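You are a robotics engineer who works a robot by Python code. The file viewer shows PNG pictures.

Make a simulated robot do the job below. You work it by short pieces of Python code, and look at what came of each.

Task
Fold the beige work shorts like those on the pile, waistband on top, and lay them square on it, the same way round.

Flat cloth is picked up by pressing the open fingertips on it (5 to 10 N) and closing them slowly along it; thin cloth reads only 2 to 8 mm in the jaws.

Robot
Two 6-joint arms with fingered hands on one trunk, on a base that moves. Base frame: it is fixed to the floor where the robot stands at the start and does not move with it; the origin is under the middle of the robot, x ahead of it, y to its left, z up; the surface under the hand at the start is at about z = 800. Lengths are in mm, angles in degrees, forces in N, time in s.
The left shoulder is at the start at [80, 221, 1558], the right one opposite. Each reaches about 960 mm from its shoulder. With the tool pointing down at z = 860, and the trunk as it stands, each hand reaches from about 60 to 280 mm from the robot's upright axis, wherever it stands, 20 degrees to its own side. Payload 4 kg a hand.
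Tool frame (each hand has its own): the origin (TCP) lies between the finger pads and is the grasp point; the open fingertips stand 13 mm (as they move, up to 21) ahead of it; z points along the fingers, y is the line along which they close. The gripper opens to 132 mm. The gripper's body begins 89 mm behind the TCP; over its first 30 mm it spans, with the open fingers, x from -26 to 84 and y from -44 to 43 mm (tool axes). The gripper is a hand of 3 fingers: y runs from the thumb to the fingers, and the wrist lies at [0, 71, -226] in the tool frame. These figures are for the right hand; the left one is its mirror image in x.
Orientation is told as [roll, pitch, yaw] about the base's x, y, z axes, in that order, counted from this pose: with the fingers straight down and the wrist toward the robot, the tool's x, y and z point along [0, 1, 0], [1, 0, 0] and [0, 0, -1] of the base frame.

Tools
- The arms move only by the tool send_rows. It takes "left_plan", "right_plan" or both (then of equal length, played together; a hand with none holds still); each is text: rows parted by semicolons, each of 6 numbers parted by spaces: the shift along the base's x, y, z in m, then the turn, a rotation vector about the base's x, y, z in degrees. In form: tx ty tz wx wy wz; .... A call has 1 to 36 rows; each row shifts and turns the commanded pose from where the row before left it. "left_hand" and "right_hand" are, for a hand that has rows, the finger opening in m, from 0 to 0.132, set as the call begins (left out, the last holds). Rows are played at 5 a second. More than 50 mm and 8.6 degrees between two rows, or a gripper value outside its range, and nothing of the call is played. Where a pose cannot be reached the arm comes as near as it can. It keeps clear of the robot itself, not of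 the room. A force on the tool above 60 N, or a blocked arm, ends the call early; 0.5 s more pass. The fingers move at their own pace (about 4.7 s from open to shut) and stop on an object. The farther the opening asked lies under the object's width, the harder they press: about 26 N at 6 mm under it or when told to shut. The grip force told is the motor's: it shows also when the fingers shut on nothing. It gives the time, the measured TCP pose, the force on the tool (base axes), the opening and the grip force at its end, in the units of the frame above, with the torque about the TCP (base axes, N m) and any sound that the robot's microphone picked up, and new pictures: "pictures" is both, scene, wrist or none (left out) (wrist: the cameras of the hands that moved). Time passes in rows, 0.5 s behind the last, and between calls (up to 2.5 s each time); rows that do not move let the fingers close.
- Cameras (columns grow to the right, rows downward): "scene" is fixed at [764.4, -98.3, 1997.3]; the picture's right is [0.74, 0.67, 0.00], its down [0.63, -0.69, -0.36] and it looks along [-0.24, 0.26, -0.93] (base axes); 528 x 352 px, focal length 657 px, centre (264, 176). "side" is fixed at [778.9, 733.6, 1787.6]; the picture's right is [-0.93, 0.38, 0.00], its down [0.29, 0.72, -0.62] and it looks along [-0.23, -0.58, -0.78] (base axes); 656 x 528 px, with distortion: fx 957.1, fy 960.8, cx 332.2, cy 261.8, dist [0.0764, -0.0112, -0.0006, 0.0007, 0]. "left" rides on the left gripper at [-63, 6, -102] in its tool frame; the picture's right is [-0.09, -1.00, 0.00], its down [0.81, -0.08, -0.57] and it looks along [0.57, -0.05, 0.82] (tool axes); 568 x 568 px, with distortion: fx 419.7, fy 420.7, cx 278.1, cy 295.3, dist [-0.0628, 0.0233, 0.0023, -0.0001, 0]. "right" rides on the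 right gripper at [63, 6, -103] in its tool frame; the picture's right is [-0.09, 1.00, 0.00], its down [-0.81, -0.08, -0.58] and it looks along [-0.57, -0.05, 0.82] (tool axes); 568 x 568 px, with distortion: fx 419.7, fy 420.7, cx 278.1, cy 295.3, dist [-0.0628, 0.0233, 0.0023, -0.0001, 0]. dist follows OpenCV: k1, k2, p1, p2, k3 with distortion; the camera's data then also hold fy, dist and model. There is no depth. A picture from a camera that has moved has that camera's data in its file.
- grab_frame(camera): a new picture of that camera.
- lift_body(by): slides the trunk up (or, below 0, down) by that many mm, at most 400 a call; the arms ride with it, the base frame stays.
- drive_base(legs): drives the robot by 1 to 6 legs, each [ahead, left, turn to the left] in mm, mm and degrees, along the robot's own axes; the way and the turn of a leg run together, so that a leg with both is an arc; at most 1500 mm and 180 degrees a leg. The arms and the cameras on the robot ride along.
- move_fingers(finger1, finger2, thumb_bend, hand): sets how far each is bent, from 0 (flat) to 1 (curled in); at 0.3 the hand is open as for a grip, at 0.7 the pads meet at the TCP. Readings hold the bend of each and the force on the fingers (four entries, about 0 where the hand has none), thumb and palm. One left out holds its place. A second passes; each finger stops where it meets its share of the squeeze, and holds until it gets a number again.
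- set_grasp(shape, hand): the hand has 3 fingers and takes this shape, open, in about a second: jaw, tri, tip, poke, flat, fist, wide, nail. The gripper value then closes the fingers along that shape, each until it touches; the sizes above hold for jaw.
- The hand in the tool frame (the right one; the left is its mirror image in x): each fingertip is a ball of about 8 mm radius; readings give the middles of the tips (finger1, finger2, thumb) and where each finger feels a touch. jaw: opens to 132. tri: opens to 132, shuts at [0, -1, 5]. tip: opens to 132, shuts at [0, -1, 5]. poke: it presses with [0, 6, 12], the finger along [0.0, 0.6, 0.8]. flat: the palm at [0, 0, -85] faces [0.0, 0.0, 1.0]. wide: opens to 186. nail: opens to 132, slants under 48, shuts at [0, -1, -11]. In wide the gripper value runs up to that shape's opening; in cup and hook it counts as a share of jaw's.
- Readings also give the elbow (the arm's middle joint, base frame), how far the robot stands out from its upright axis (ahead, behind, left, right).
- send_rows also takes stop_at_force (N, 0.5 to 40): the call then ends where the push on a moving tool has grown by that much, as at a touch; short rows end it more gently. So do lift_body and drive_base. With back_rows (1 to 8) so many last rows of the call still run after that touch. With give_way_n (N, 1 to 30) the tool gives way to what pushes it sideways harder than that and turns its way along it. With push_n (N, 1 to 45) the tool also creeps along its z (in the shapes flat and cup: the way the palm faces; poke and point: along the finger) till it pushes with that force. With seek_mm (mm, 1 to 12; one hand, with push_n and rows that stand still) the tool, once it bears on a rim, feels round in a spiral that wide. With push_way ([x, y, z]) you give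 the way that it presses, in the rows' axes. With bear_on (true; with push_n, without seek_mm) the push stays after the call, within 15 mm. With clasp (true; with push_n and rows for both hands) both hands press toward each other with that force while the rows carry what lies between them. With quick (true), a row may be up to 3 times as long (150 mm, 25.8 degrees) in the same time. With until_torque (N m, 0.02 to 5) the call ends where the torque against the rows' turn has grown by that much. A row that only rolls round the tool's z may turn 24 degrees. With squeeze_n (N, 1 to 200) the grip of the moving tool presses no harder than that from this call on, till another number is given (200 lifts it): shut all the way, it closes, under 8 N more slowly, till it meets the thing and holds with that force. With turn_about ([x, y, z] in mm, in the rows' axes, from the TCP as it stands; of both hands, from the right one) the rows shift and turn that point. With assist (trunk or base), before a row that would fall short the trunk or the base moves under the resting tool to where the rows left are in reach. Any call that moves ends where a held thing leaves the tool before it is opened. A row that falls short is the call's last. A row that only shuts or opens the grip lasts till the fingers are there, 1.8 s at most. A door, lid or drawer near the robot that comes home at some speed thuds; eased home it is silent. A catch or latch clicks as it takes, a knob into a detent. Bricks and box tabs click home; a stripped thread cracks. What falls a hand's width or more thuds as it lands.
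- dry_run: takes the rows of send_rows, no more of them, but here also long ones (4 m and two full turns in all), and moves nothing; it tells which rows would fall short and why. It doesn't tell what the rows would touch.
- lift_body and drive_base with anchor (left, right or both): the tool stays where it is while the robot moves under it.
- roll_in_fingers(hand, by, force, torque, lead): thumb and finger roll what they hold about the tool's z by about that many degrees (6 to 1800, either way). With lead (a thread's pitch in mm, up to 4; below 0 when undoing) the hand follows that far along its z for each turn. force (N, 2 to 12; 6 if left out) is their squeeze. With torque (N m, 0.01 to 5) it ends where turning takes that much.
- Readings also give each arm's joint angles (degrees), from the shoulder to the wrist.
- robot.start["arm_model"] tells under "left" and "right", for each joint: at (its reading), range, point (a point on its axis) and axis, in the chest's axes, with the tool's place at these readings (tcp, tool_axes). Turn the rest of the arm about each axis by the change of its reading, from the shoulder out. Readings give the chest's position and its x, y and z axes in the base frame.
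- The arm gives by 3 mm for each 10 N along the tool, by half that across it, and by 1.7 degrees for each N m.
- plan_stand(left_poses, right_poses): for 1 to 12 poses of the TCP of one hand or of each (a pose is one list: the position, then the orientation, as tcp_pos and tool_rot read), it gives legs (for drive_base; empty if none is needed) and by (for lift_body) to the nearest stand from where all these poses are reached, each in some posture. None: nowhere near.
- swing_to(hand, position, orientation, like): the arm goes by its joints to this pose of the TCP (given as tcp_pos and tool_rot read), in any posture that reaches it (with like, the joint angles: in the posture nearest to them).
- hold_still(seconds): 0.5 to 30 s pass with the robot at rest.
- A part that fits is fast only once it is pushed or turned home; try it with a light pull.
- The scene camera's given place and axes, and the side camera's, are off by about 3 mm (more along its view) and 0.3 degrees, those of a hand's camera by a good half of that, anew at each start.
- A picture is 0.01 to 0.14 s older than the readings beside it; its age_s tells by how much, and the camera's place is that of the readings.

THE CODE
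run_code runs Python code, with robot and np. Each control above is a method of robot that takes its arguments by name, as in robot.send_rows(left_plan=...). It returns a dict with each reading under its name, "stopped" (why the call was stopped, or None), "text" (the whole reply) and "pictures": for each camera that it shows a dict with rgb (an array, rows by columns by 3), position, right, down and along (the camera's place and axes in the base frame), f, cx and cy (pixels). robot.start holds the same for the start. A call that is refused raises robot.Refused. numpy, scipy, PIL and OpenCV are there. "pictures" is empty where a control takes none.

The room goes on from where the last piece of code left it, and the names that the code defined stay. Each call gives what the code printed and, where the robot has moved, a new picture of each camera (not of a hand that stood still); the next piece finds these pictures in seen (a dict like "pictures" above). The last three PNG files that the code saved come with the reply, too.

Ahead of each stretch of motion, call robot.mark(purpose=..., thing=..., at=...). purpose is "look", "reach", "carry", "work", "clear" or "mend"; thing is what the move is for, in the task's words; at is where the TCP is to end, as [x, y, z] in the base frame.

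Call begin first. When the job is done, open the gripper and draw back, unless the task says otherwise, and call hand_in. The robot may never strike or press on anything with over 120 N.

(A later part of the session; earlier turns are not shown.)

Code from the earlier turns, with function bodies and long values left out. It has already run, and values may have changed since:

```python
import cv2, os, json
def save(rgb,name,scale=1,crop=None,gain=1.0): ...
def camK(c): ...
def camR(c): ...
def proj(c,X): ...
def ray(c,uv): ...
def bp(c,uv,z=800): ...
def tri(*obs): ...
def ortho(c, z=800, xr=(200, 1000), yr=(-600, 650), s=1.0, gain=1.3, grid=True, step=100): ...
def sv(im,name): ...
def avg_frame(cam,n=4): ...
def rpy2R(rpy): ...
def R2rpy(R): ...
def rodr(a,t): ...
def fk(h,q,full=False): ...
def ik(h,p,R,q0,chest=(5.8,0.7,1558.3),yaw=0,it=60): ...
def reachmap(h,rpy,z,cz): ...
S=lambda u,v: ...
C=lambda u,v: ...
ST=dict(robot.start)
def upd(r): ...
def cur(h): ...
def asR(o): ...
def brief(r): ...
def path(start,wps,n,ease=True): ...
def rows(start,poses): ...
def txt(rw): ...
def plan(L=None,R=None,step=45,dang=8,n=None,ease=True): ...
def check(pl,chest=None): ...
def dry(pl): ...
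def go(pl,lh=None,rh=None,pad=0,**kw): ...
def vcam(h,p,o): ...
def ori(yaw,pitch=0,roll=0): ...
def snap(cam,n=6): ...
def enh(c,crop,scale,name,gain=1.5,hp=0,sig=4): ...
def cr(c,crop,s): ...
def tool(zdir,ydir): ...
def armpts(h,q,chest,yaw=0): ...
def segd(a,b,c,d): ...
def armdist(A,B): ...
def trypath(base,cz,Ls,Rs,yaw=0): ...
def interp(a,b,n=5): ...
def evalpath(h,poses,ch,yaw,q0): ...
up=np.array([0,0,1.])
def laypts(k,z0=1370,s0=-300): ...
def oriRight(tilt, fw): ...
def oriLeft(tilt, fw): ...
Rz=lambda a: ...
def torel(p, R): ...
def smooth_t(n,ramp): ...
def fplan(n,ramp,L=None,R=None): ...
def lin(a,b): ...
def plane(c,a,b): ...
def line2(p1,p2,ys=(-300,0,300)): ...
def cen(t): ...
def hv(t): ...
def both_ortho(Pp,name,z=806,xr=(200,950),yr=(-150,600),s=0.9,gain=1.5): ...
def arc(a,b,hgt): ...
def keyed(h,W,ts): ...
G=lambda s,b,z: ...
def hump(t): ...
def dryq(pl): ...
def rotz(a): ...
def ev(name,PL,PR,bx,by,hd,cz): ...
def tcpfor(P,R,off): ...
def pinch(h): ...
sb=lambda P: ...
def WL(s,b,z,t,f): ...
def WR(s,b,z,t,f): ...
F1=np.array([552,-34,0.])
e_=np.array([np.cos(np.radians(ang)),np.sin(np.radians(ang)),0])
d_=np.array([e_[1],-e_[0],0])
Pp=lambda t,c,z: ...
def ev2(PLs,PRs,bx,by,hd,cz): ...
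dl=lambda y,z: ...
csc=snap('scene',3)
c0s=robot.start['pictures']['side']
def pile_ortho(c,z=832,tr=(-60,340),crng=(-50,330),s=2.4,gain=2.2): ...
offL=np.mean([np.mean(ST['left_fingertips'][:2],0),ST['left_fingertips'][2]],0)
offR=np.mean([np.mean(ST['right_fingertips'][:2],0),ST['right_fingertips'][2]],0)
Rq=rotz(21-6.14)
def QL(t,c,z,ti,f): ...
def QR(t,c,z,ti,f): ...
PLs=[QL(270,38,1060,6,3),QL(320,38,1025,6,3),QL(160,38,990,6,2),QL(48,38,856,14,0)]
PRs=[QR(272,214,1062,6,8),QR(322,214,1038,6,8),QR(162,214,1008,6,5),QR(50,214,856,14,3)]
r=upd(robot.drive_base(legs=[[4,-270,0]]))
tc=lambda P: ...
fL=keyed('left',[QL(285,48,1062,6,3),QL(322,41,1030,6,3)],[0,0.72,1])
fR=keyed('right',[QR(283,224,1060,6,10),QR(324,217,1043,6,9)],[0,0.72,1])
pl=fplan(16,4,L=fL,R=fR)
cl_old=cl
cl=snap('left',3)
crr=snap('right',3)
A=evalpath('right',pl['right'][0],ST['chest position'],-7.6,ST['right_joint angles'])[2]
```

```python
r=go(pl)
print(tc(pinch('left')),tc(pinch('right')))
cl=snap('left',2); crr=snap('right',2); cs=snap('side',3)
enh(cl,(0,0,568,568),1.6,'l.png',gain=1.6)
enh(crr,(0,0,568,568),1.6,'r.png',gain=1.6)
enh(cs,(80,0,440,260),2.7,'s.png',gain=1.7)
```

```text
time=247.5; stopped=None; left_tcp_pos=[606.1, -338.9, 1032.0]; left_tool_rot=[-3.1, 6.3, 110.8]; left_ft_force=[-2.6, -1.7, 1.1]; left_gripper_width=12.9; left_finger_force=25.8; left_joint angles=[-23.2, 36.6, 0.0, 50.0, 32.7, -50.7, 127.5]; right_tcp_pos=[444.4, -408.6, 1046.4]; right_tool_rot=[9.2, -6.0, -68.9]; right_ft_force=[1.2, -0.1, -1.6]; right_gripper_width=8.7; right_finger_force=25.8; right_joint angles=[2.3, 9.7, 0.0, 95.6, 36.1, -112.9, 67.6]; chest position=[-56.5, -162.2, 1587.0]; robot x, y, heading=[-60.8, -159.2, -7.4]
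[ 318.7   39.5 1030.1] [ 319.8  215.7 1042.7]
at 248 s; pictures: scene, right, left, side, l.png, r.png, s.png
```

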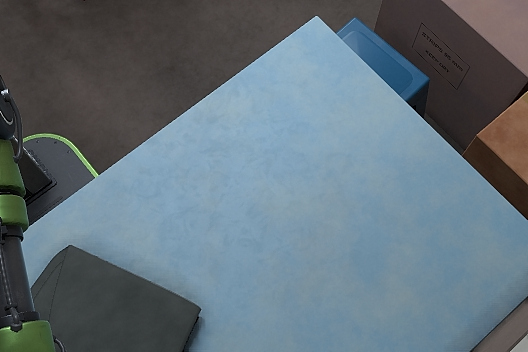

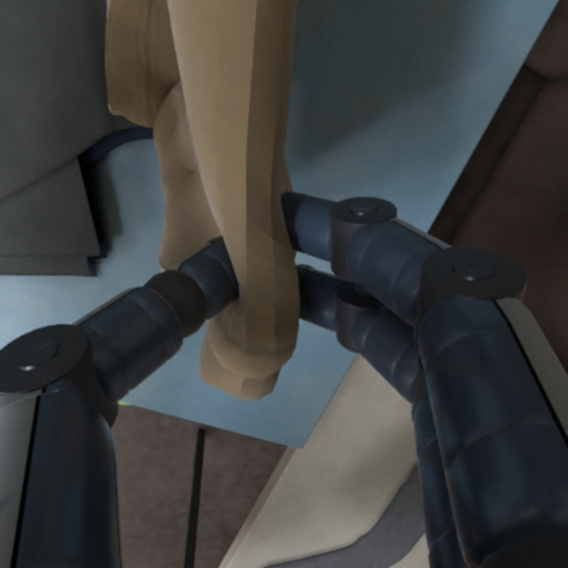

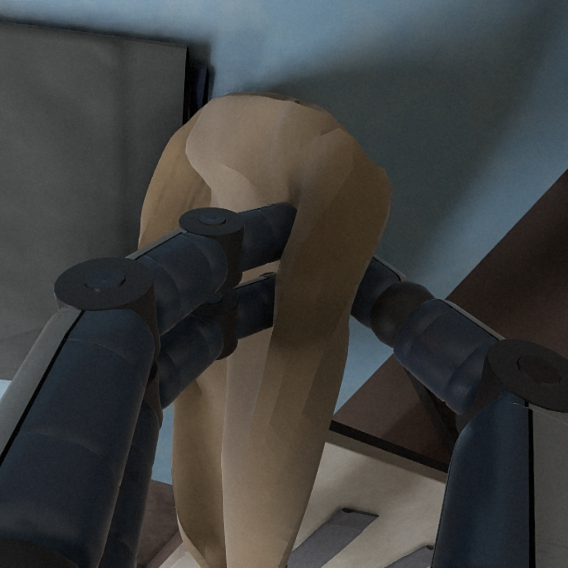

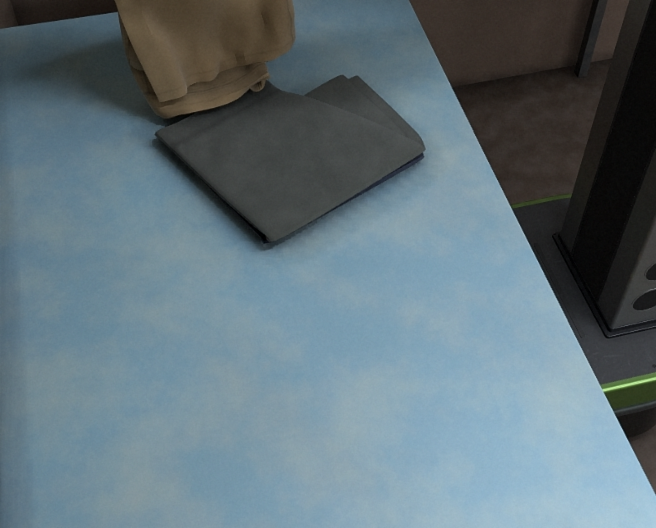

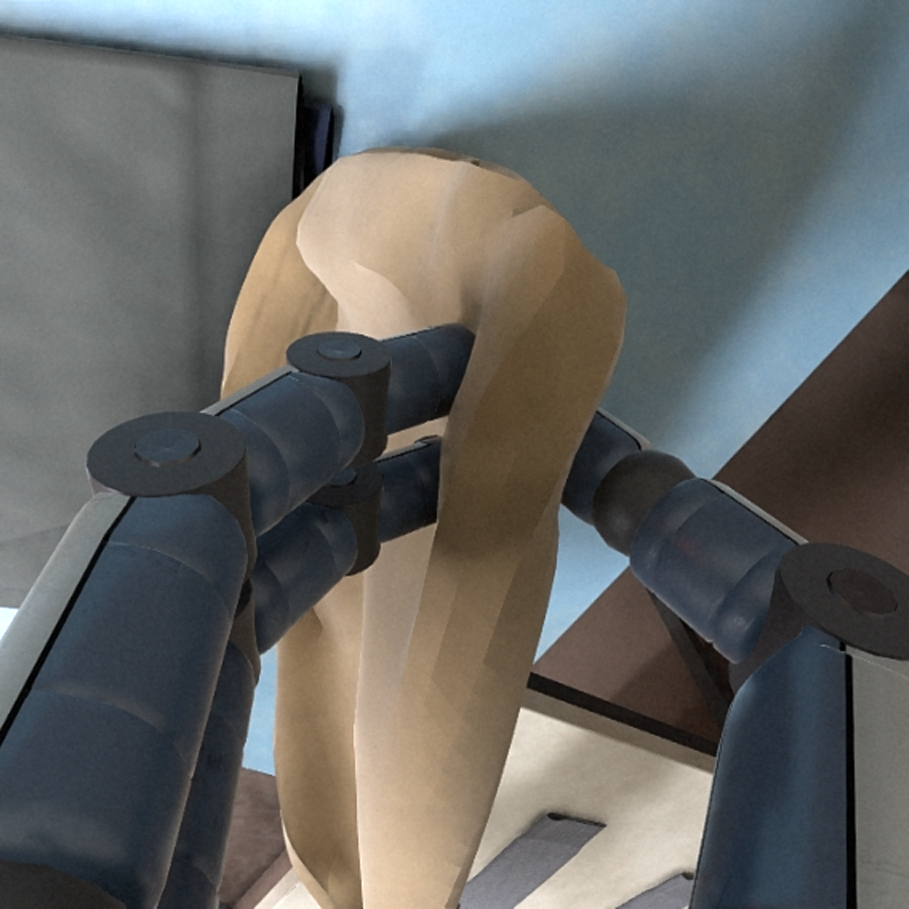

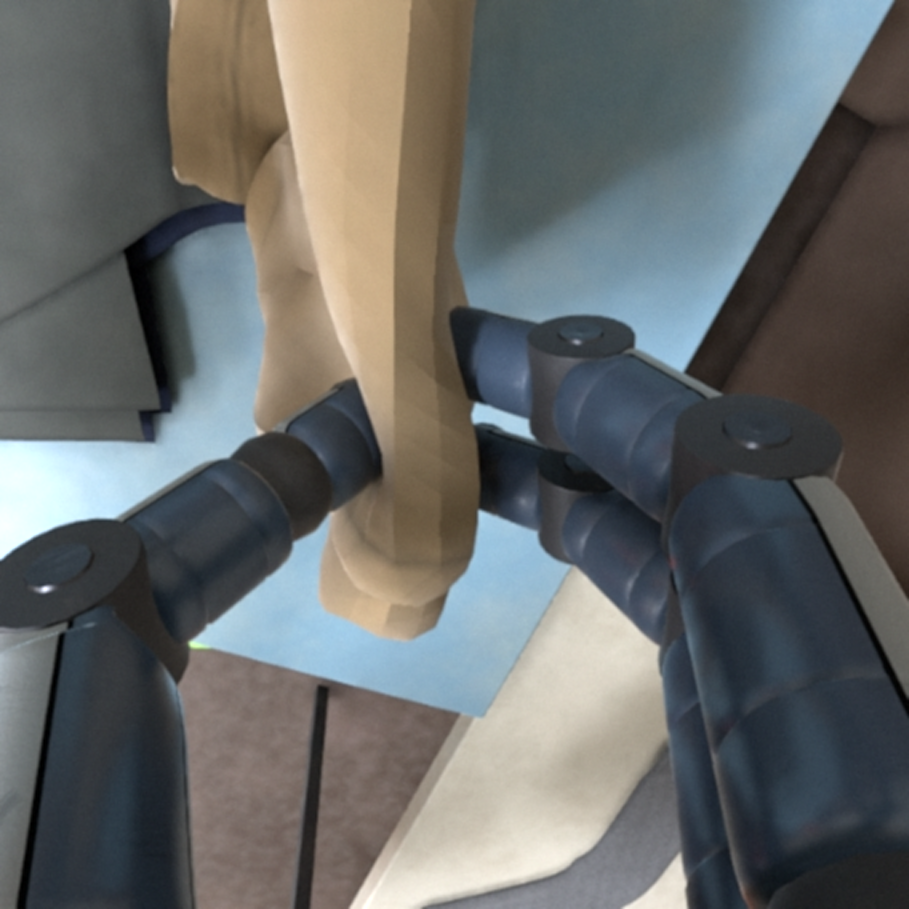

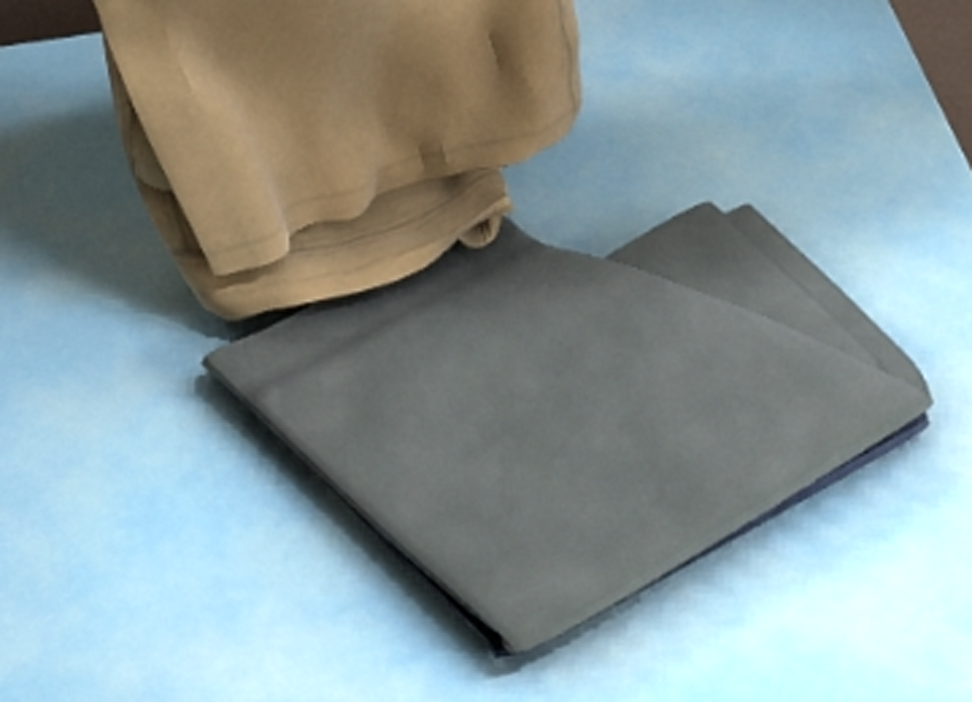

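```python
fl=cr(cl,(0,0),1.6); fr=cr(crr,(0,0),1.6); fs=cr(cs,(80,0),2.7)
X,e=tri(fr(175,175),fs(485,245)); print('band near corner',tc(X),e)
X,e=tri(fr(258,425),fs(560,140)); print('hem near',tc(X),e)
for uv in [(170,100),(172,10)]: print(tc(bp(*fr(*uv),835)))
for uv in [(222,380),(240,290),(290,205)]: print(tc(bp(*fl(*uv),835)))
for uv in [(228,320),(300,305),(400,280),(445,250)]: print('s',tc(bp(*fs(*uv),835)))
print('pile corner W1',tc(bp(*fl(300,75),832)),'hem corner',tc(bp(*fr(160,408),828)),tc(bp(*fr(142,440),824)))
pl=plan(L=[QL(356,41,1026,6,3)],R=[QR(364,217,1036,6,12)],step=10,n=5); check(pl); dry(pl)
```

```text
band near corner [231.6 166.4 839.2] [12.886378995853315, 5.80701400252697]
hem near [259.5 257.3 860.4] [34.34525542749418, 16.538251376475706]
[229.4 144.7 835. ]
[236.1 112.5 835. ]
[234.6 128.7 835. ]
[243.2  83.9 835. ]
[263.7  44.9 835. ]
s [278.1  19.6 835. ]
s [263.4  55.7 835. ]
s [245.3 108.5 835. ]
s [249.  141.6 835. ]
pile corner W1 [265.4  -4.3 832. ] hem corner [196.3 282.4 828. ] [182.  300.7 824. ]
left rows 7 worst 0.3 at 6 q_end [-25.2  46.6   0.   30.4  36.  -41.9 123.3]
right rows 7 worst 0.1 at 4 q_end [   7.7   11.9    0.    90.6   36.1 -112.1   60. ]
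every row is in reach
left fingertips at the last pose, as now bent (base frame): [[627.0, -371.0, 1023.0], [605.0, -379.0, 1024.0], [624.0, -396.0, 1028.0]]
right fingertips at the last pose, as now bent (base frame): [[470.0, -451.0, 1038.0], [448.0, -460.0, 1034.0], [451.0, -437.0, 1036.0]]
at 248 s; pictures: scene, side
```

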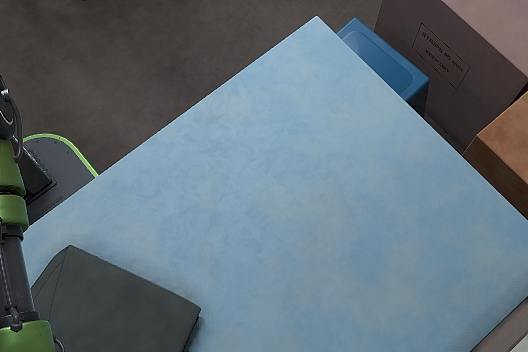

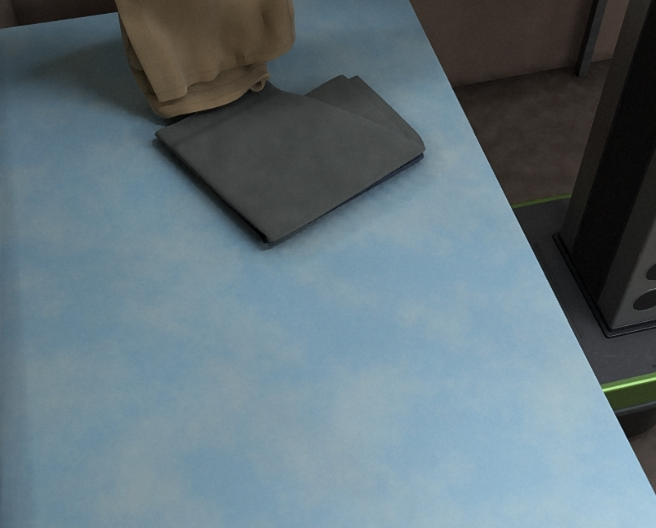

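```python
pl=plan(L=[QL(352,42,1040,6,4)],R=[QR(358,218,1050,6,13)],step=10,n=5); check(pl); q=dryq(pl); print(q)
if 'short' not in q:
    r=go(pl,pad=2)
    print(tc(pinch('left')),tc(pinch('right')))
    cl=snap('left',2); crr=snap('right',2); cs=snap('side',3)
    enh(cl,(0,0,568,568),1.6,'l.png',gain=1.6)
    enh(crr,(0,0,568,568),1.6,'r.png',gain=1.6)
    enh(cs,(80,0,440,260),2.7,'s.png',gain=1.7)
```

```text
left rows 6 worst 0.3 at 0 q_end [-25.4  42.8   0.   39.8  32.  -46.  127.8]
right rows 6 worst 0.1 at 3 q_end [   7.4   11.1    0.    93.9   37.1 -113.3   61.3]
every row is in reach
time=249.4; stopped=None; left_tcp_pos=[613.5, -371.5, 1041.5]; left_tool_rot=[-3.8, 5.6, 111.1]; left_ft_force=[-3.1, -1.2, 0.7]; left_gripper_width=12.9; left_finger_force=25.7; left_joint angles=[-25.8, 42.4, 0.0, 41.4, 31.0, -46.9, 129.1]; right_tcp_pos=[453.1, -445.8, 1053.7]; right_tool_rot=[12.6, -5.9, -69.4]; right_ft_force=[1.0, 0.0, -1.2]; right_gripper_width=8.7; right_finger_force=25.9; right_joint angles=[7.8, 10.6, 0.0, 95.2, 37.2, -113.8, 62.1]; chest position=[-56.4, -162.7, 1587.0]; robot x, y, heading=[-60.8, -159.2, -7.4]
[ 352.    42.2 1039.4] [ 357.9  218.4 1050. ]
at 250 s; pictures: scene, right, left, side, l.png, r.png, s.png
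```

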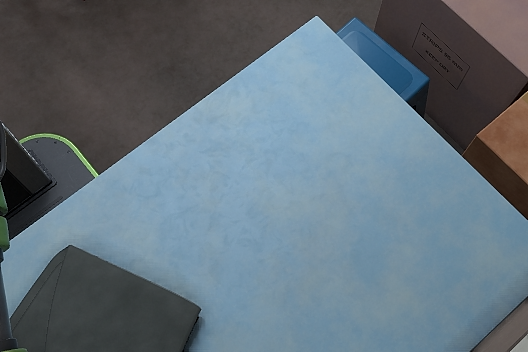

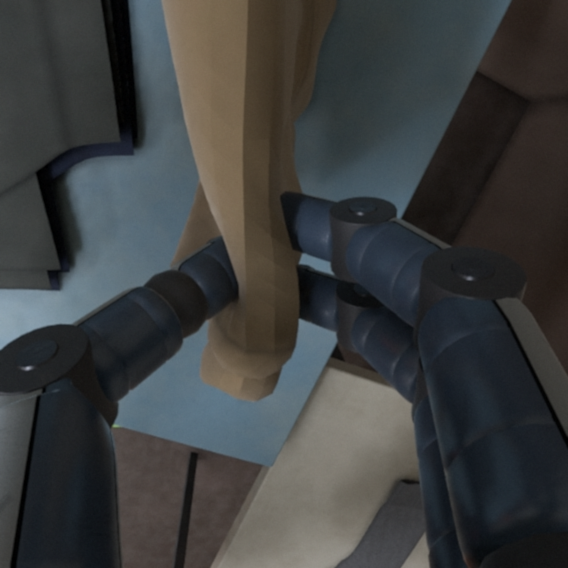

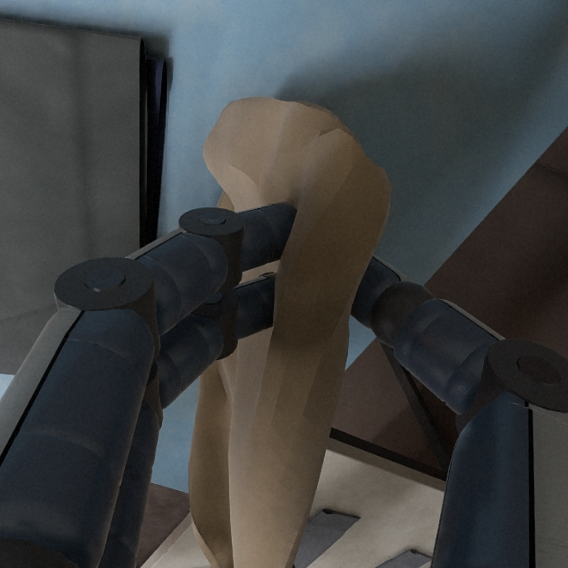

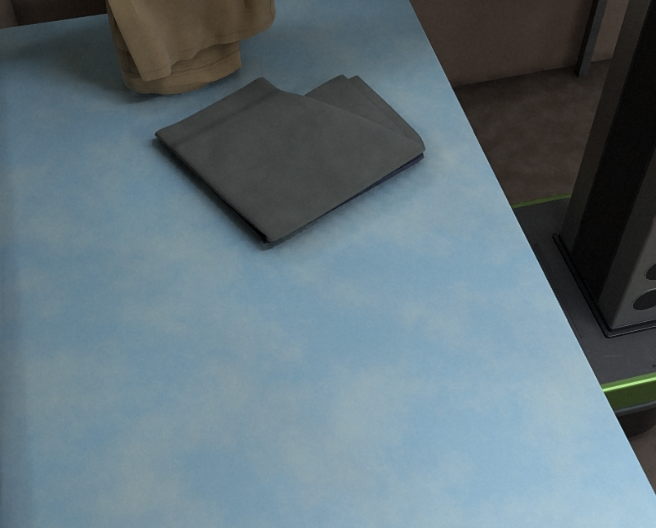

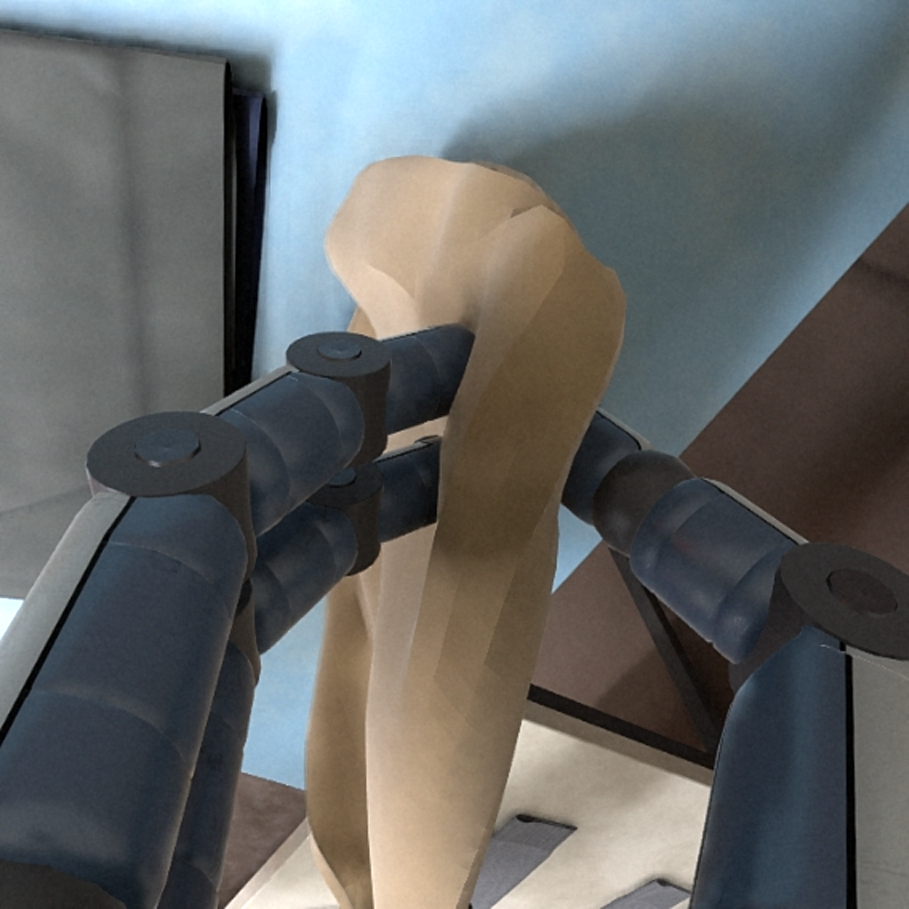

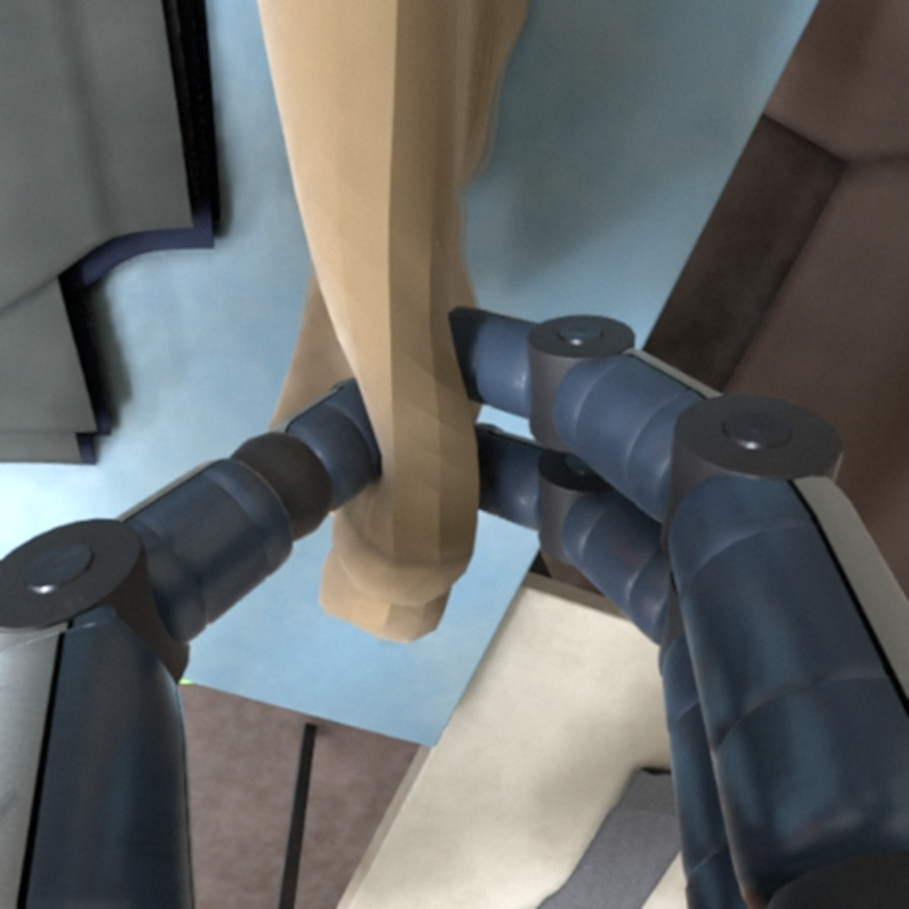

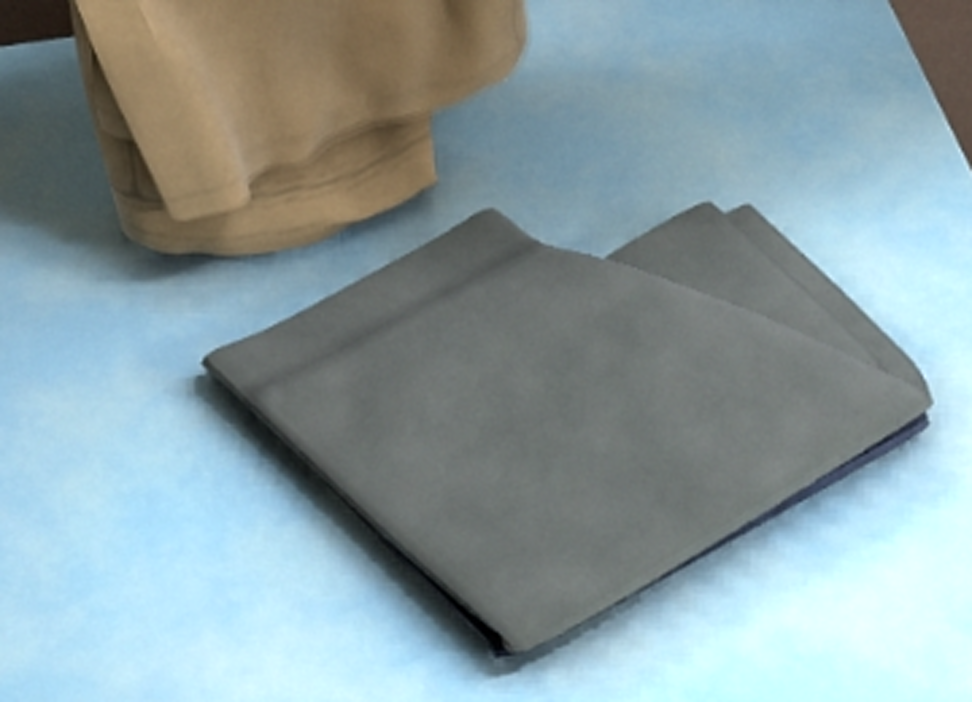

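```python
fs=cr(cs,(80,0),2.7); fr=cr(crr,(0,0),1.6); fl=cr(cl,(0,0),1.6)
def att(o,t):
    c,uv=o; v=ray(c,uv); p=np.array(c['position']); return tc(p+v*(t-d_@(p-F1))/(d_@v))
for nm,uv in [('band far',(125,235)),('band',(230,255)),('band',(340,228)),('band near',(436,184)),('hem far',(178,220)),('hem',(248,203)),('hem mid',(370,125)),('hem near',(505,80))]:
    print(nm,[att(fs(*uv),t) for t in (325,345,365)])
print(tc(tri(fs(178,220),fl(358,172))[0]),tc(tri(fs(248,203),fl(325,245))[0]))
```

```text
band far [array([325. ,  -6.5, 876.4]), array([345. ,   2.5, 857.9]), array([365. ,  11.4, 839.5])]
band [array([325. ,  51.3, 830.3]), array([345. ,  61.4, 810.9]), array([365. ,  71.6, 791.5])]
band [array([325. , 122. , 810.4]), array([345. , 133.6, 790.6]), array([365. , 145.1, 770.8])]
band near [array([325. , 188.8, 806.2]), array([345. , 201.7, 786.4]), array([365. , 214.6, 766.5])]
hem far [array([325. ,  25. , 869.3]), array([345. ,  34.5, 850.7]), array([365. ,  44.1, 832.2])]
hem [array([325. ,  67.5, 857.9]), array([345. ,  78. , 839.1]), array([365. ,  88.4, 820.2])]
hem mid [array([325. , 149.6, 868.3]), array([345. , 161.7, 849.7]), array([365. , 173.8, 831.1])]
hem near [array([325. , 242. , 852.8]), array([345. , 256. , 833.9]), array([365., 270., 815.])]
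[322.   24.5 871.9] [310.5  57.  871.6]
at 250 s; pictures: none, as the robot has not moved
```

```python
ts=[0,0.22,0.43,0.61,1]
fL=keyed('left',[QL(310,41,1034,6,4),QL(270,40,1021,6,3),QL(235,39,1009,6,3),QL(162,38,990,6,2)],ts)
fR=keyed('right',[QR(315,217,1046,6,12),QR(273,216,1034,6,10),QR(238,215,1022,6,8),QR(164,214,1001,6,6)],ts)
pl=fplan(16,2.5,L=fL,R=fR); check(pl); q=dryq(pl); print(q)
if 'short' not in q:
    r=go(pl)
    print(tc(pinch('left')),tc(pinch('right')))
    cl=snap('left',3); crr=snap('right',3); cs=snap('side',4)
    enh(cl,(0,0,568,568),1.6,'l.png',gain=1.6)
    enh(crr,(0,0,568,568),1.6,'r.png',gain=1.6)
    enh(cs,(80,0,440,260),2.7,'s.png',gain=1.7)
```

```text
left max step 15.3 0.4
right max step 15.5 0.8
left rows 16 worst 0.3 at 6 q_end [-10.   18.1   0.   72.3  38.  -62.4 118.6]
right rows 16 worst 0.3 at 8 q_end [-18.9   4.7   0.   94.4  34.9 -98.6  83.4]
every row is in reach
time=256.1; stopped=None; left_tcp_pos=[560.4, -189.0, 992.4]; left_tool_rot=[-2.4, 6.2, 111.0]; left_ft_force=[-2.8, -1.9, 0.9]; left_gripper_width=12.9; left_finger_force=26.0; left_joint angles=[-10.6, 17.6, 0.0, 73.6, 37.7, -62.3, 118.9]; right_tcp_pos=[399.1, -259.1, 1004.0]; right_tool_rot=[6.3, -6.3, -68.8]; right_ft_force=[1.0, -0.4, -0.5]; right_gripper_width=8.7; right_finger_force=25.8; right_joint angles=[-18.6, 4.0, 0.0, 95.7, 34.6, -98.6, 83.1]; chest position=[-57.1, -161.0, 1587.0]; robot x, y, heading=[-60.8, -159.2, -7.4]
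[162.   37.7 990.4] [ 163.6  213.9 1000.2]
at 256 s; pictures: scene, right, left, side, l.png, r.png, s.png
```

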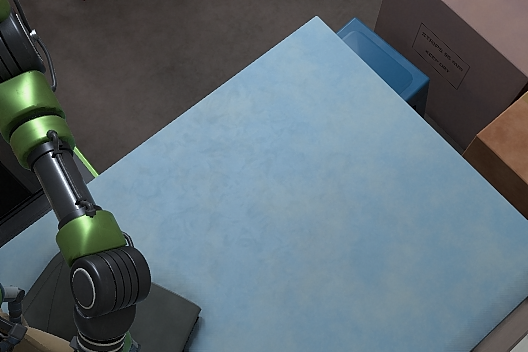

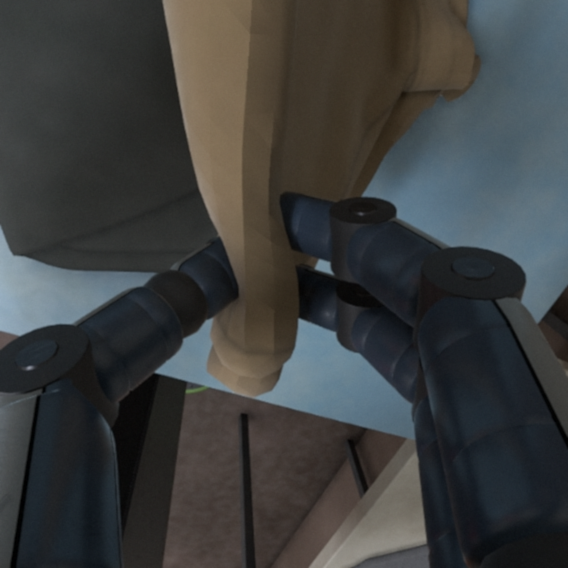

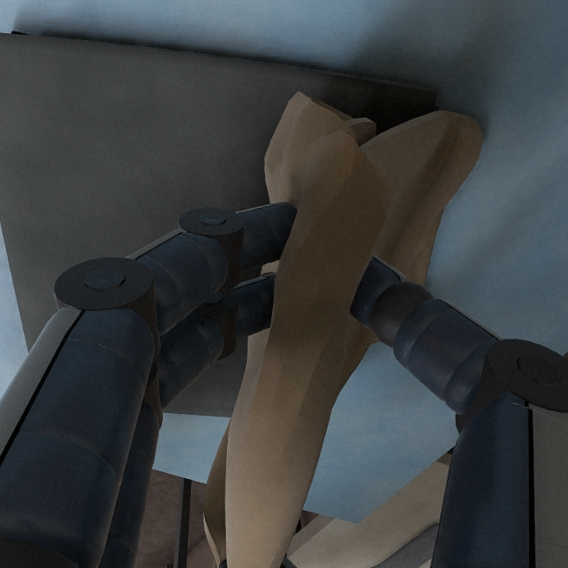

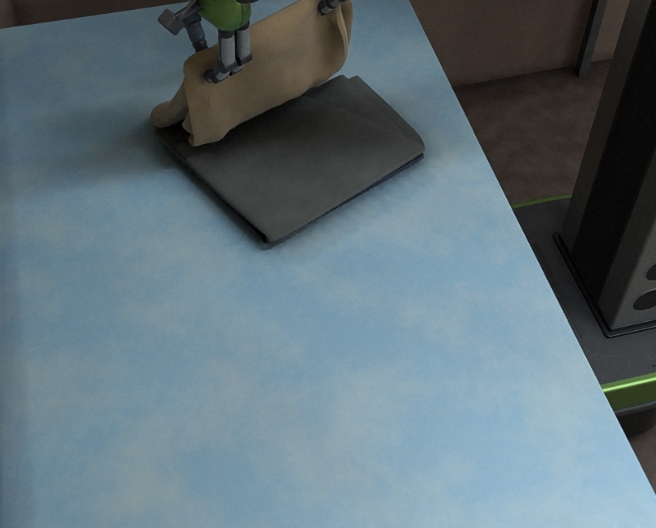

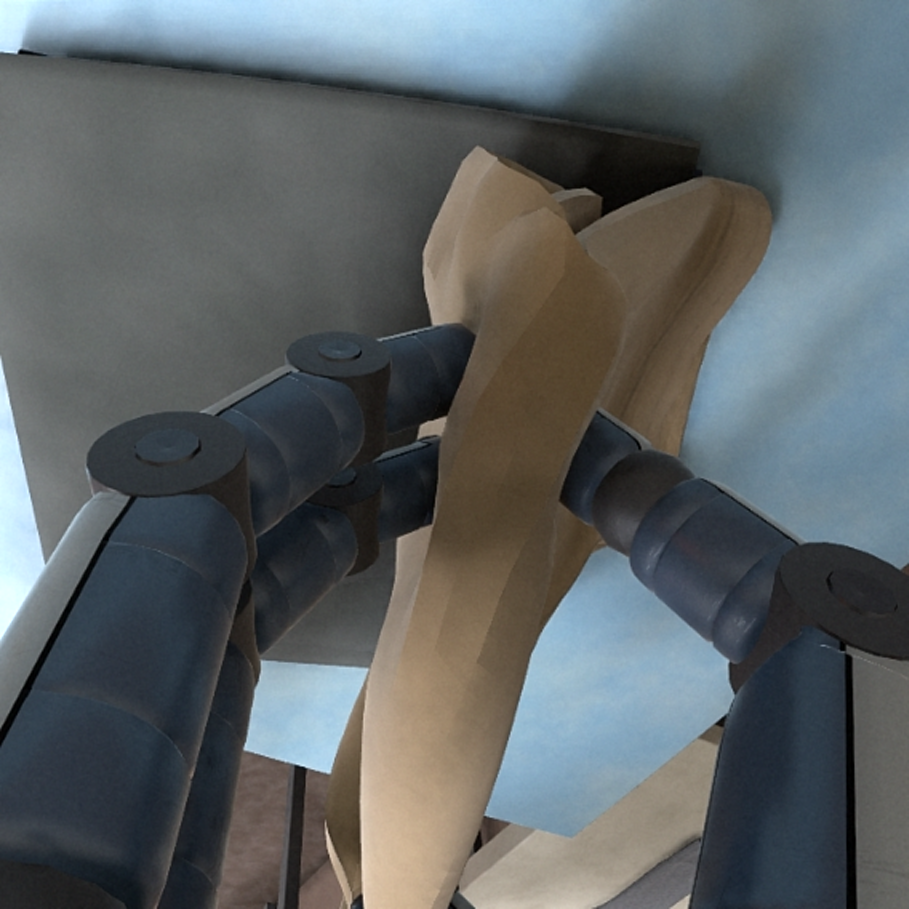

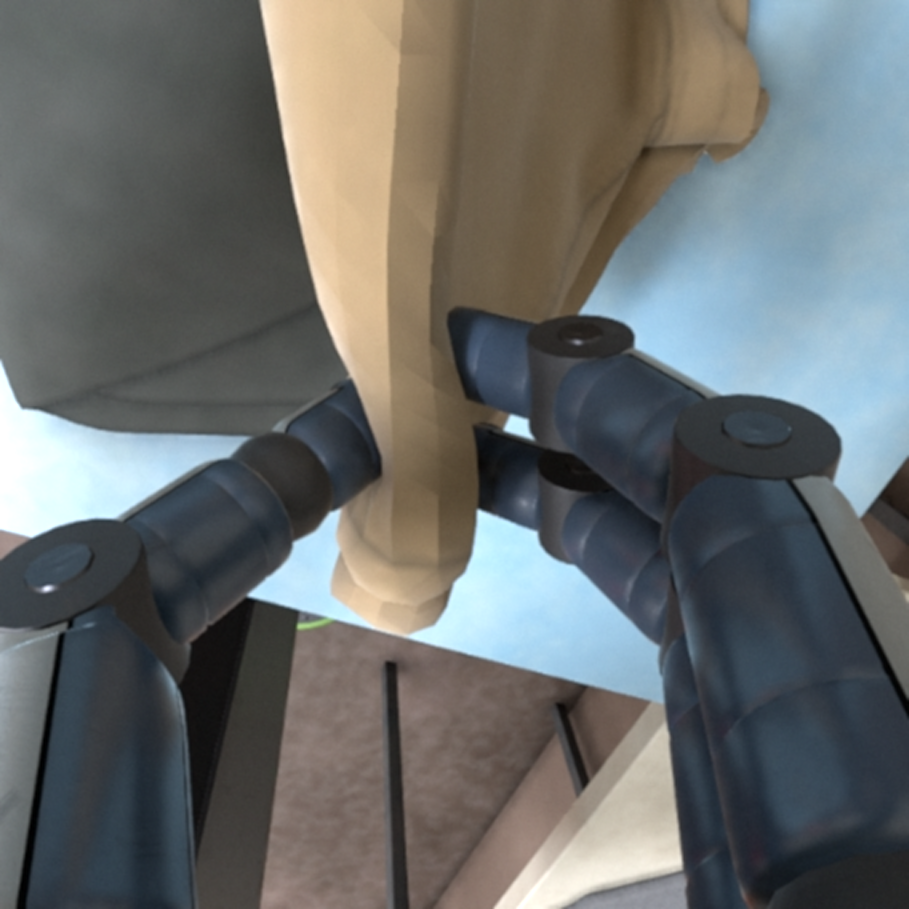

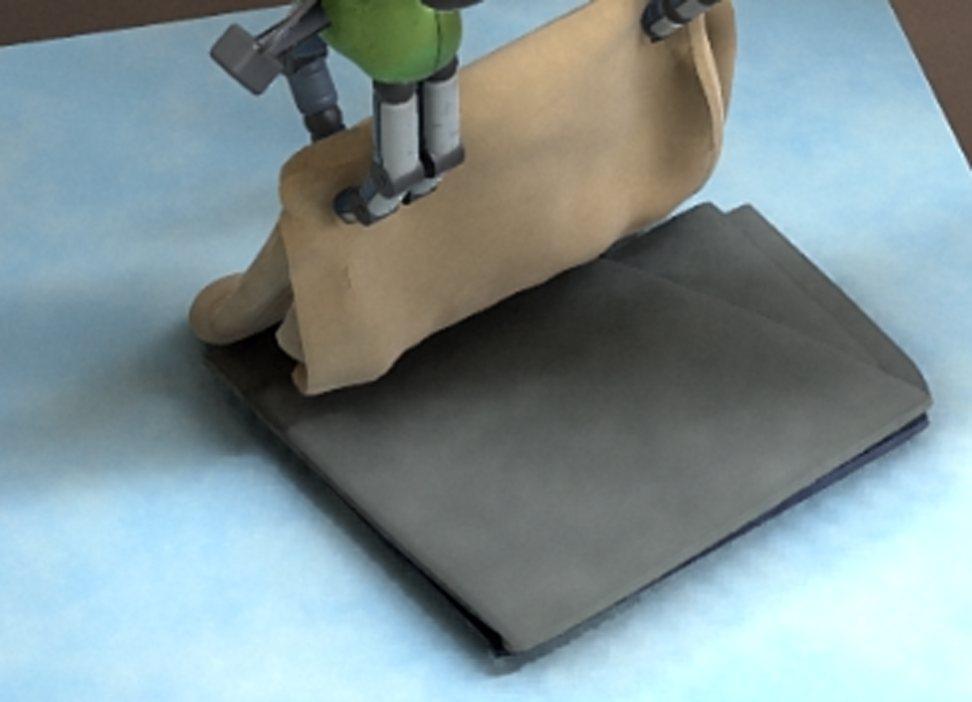

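```python
fs=cr(cs,(80,0),2.7); fr=cr(crr,(0,0),1.6); fl=cr(cl,(0,0),1.6)
for nm,a,b in [('waist far',fl(765,200),fs(205,290)),('waist far2',fl(722,182),fs(195,325)),('lower hem far',fl(560,188),fs(293,378)),('lower leg knee',fl(479,147),fs(305,395)),('top hem far',fl(598,195),fs(278,335))]:
    X,e=tri(a,b); print(nm,tc(X),np.round(e,1))
for z in (835,845,855):
    print(z,'waist L',[tc(bp(*fl(*uv),z))[:2] for uv in [(772,215),(712,340),(685,440),(598,550)]],'R',[tc(bp(*fr(*uv),z))[:2] for uv in [(748,20),(768,100),(720,160),(648,148)]])
print('hem line',[tc(bp(*fs(*uv),836))[:2] for uv in [(378,380),(410,348),(520,292),(610,248),(700,190)]])
print('pile',tc(bp(*fl(698,146),832)),tc(bp(*fl(18,53),832)),tc(bp(*fr(22,406),830)))
enh(cl,(250,70,500,300),3.8,'l.png',gain=2.3)
enh(cs,(135,40,255,160),8,'s.png',gain=2.2)
```

```text
waist far [272.4   6.7 867.7] [0.5 0.2]
waist far2 [270.4   1.8 846.2] [9.6 3.7]
lower hem far [205.   14.8 850.5] [2.3 0.9]
lower leg knee [170.3   2.5 872.7] [4.7 1.7]
top hem far [208.7  11.6 879.4] [1.3 0.5]
835 waist L [array([298.5,  15.2]), array([292.6,  70. ]), array([298. , 120.7]), array([273.4, 190.2])] R [array([300.3, 133.2]), array([313.1, 159.9]), array([296.7, 181.4]), array([266.1, 176.4])]
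845 waist L [array([292. ,  13.9]), array([286.4,  66.6]), array([291.6, 115.4]), array([267.9, 182.2])] R [array([295.2, 134.2]), array([307.6, 160. ]), array([291.7, 180.7]), array([262.3, 175.9])]
855 waist L [array([285.6,  12.6]), array([280.1,  63.2]), array([285.1, 110. ]), array([262.4, 174.2])] R [array([290.1, 135.3]), array([302. , 160.1]), array([286.8, 180. ]), array([258.4, 175.5])]
hem line [array([189.7,  54.2]), array([198.4,  81.1]), array([195.5, 152.1]), array([191.9, 211.4]), array([197. , 279.9])]
pile [259.8  -4.3 832. ] [ 21.1  -0.1 832. ] [ -2.3 268.4 830. ]
at 256 s; pictures: l.png, s.png
```

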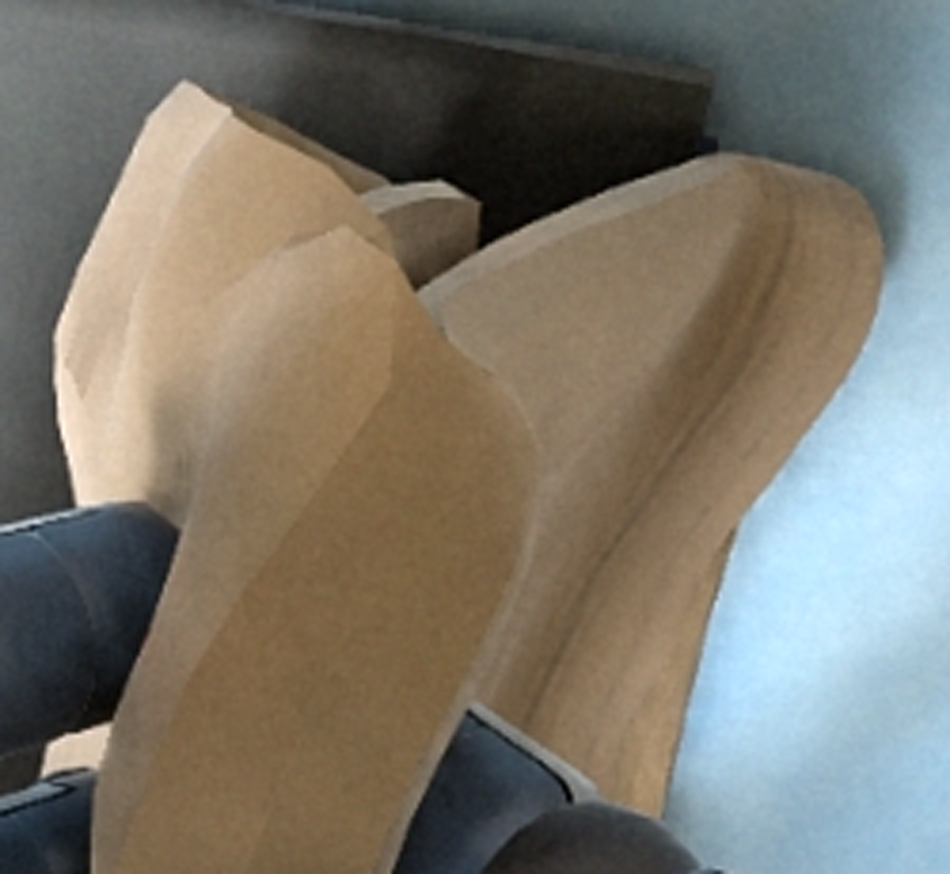

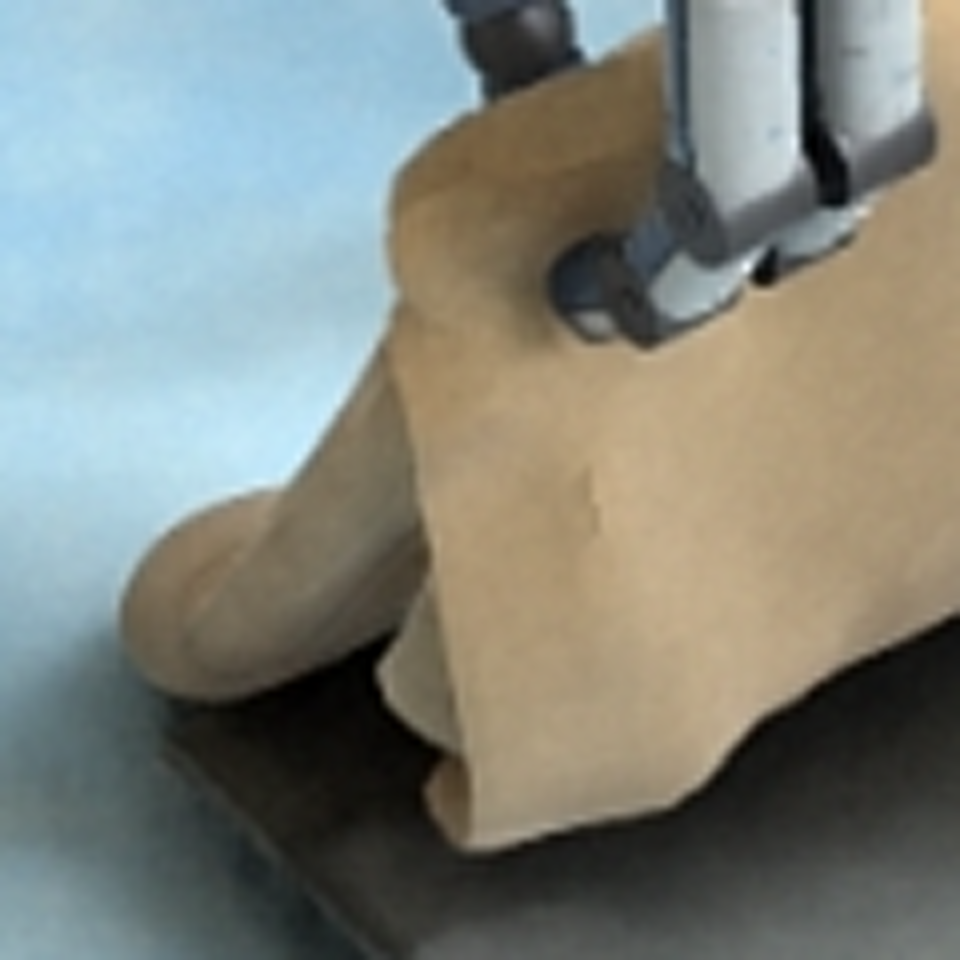

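```python
ts=[0,0.14,0.40,0.62,0.83,1]
fL=keyed('left',[QL(140,38,986,6,2),QL(111,37,948,8,1),QL(88,37,918,10,1),QL(67,37,888,13,0),QL(56,37,863,15,0)],ts)
fR=keyed('right',[QR(139,214,995,6,6),QR(108,213,953,8,5),QR(85,213,920,10,4),QR(63,213,888,13,3),QR(52,213,862,15,3)],ts)
pl=fplan(16,2.5,L=fL,R=fR); check(pl); q=dryq(pl); print(q)
if 'short' not in q:
    r=go(pl)
    print(tc(pinch('left')),tc(pinch('right')))
    cl=snap('left',3); crr=snap('right',3); cs=snap('side',4)
    enh(cl,(0,0,568,568),1.6,'l.png',gain=1.6)
    enh(crr,(0,0,568,568),1.6,'r.png',gain=1.6)
    enh(cs,(120,20,450,270),2.9,'s.png',gain=1.7)
```

```text
left max step 15.3 1.1
right max step 16.4 1.1
left rows 16 worst 0.5 at 5 q_end [  5.4  16.2   0.   49.2  62.7 -58.   81. ]
right rows 16 worst 0.3 at 3 q_end [-39.   11.7   0.   63.   26.  -69.7  90.9]
every row is in reach
time=259.8; stopped=None; left_tcp_pos=[528.0, -87.1, 863.9]; left_tool_rot=[0.2, 14.9, 111.0]; left_ft_force=[-3.0, -2.8, 3.6]; left_gripper_width=12.9; left_finger_force=26.1; left_joint angles=[5.1, 15.5, 0.0, 51.1, 62.1, -58.4, 82.1]; right_tcp_pos=[365.7, -151.0, 867.2]; right_tool_rot=[2.8, -14.9, -69.0]; right_ft_force=[1.3, -0.7, 1.5]; right_gripper_width=8.7; right_finger_force=25.8; right_joint angles=[-38.9, 11.0, 0.0, 64.5, 25.8, -70.3, 91.4]; chest position=[-57.9, -160.0, 1587.1]; robot x, y, heading=[-60.8, -159.2, -7.4]
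[ 55.   37.8 863.8] [ 51.4 213.  862.9]
at 260 s; pictures: scene, right, left, side, l.png, r.png, s.png
```

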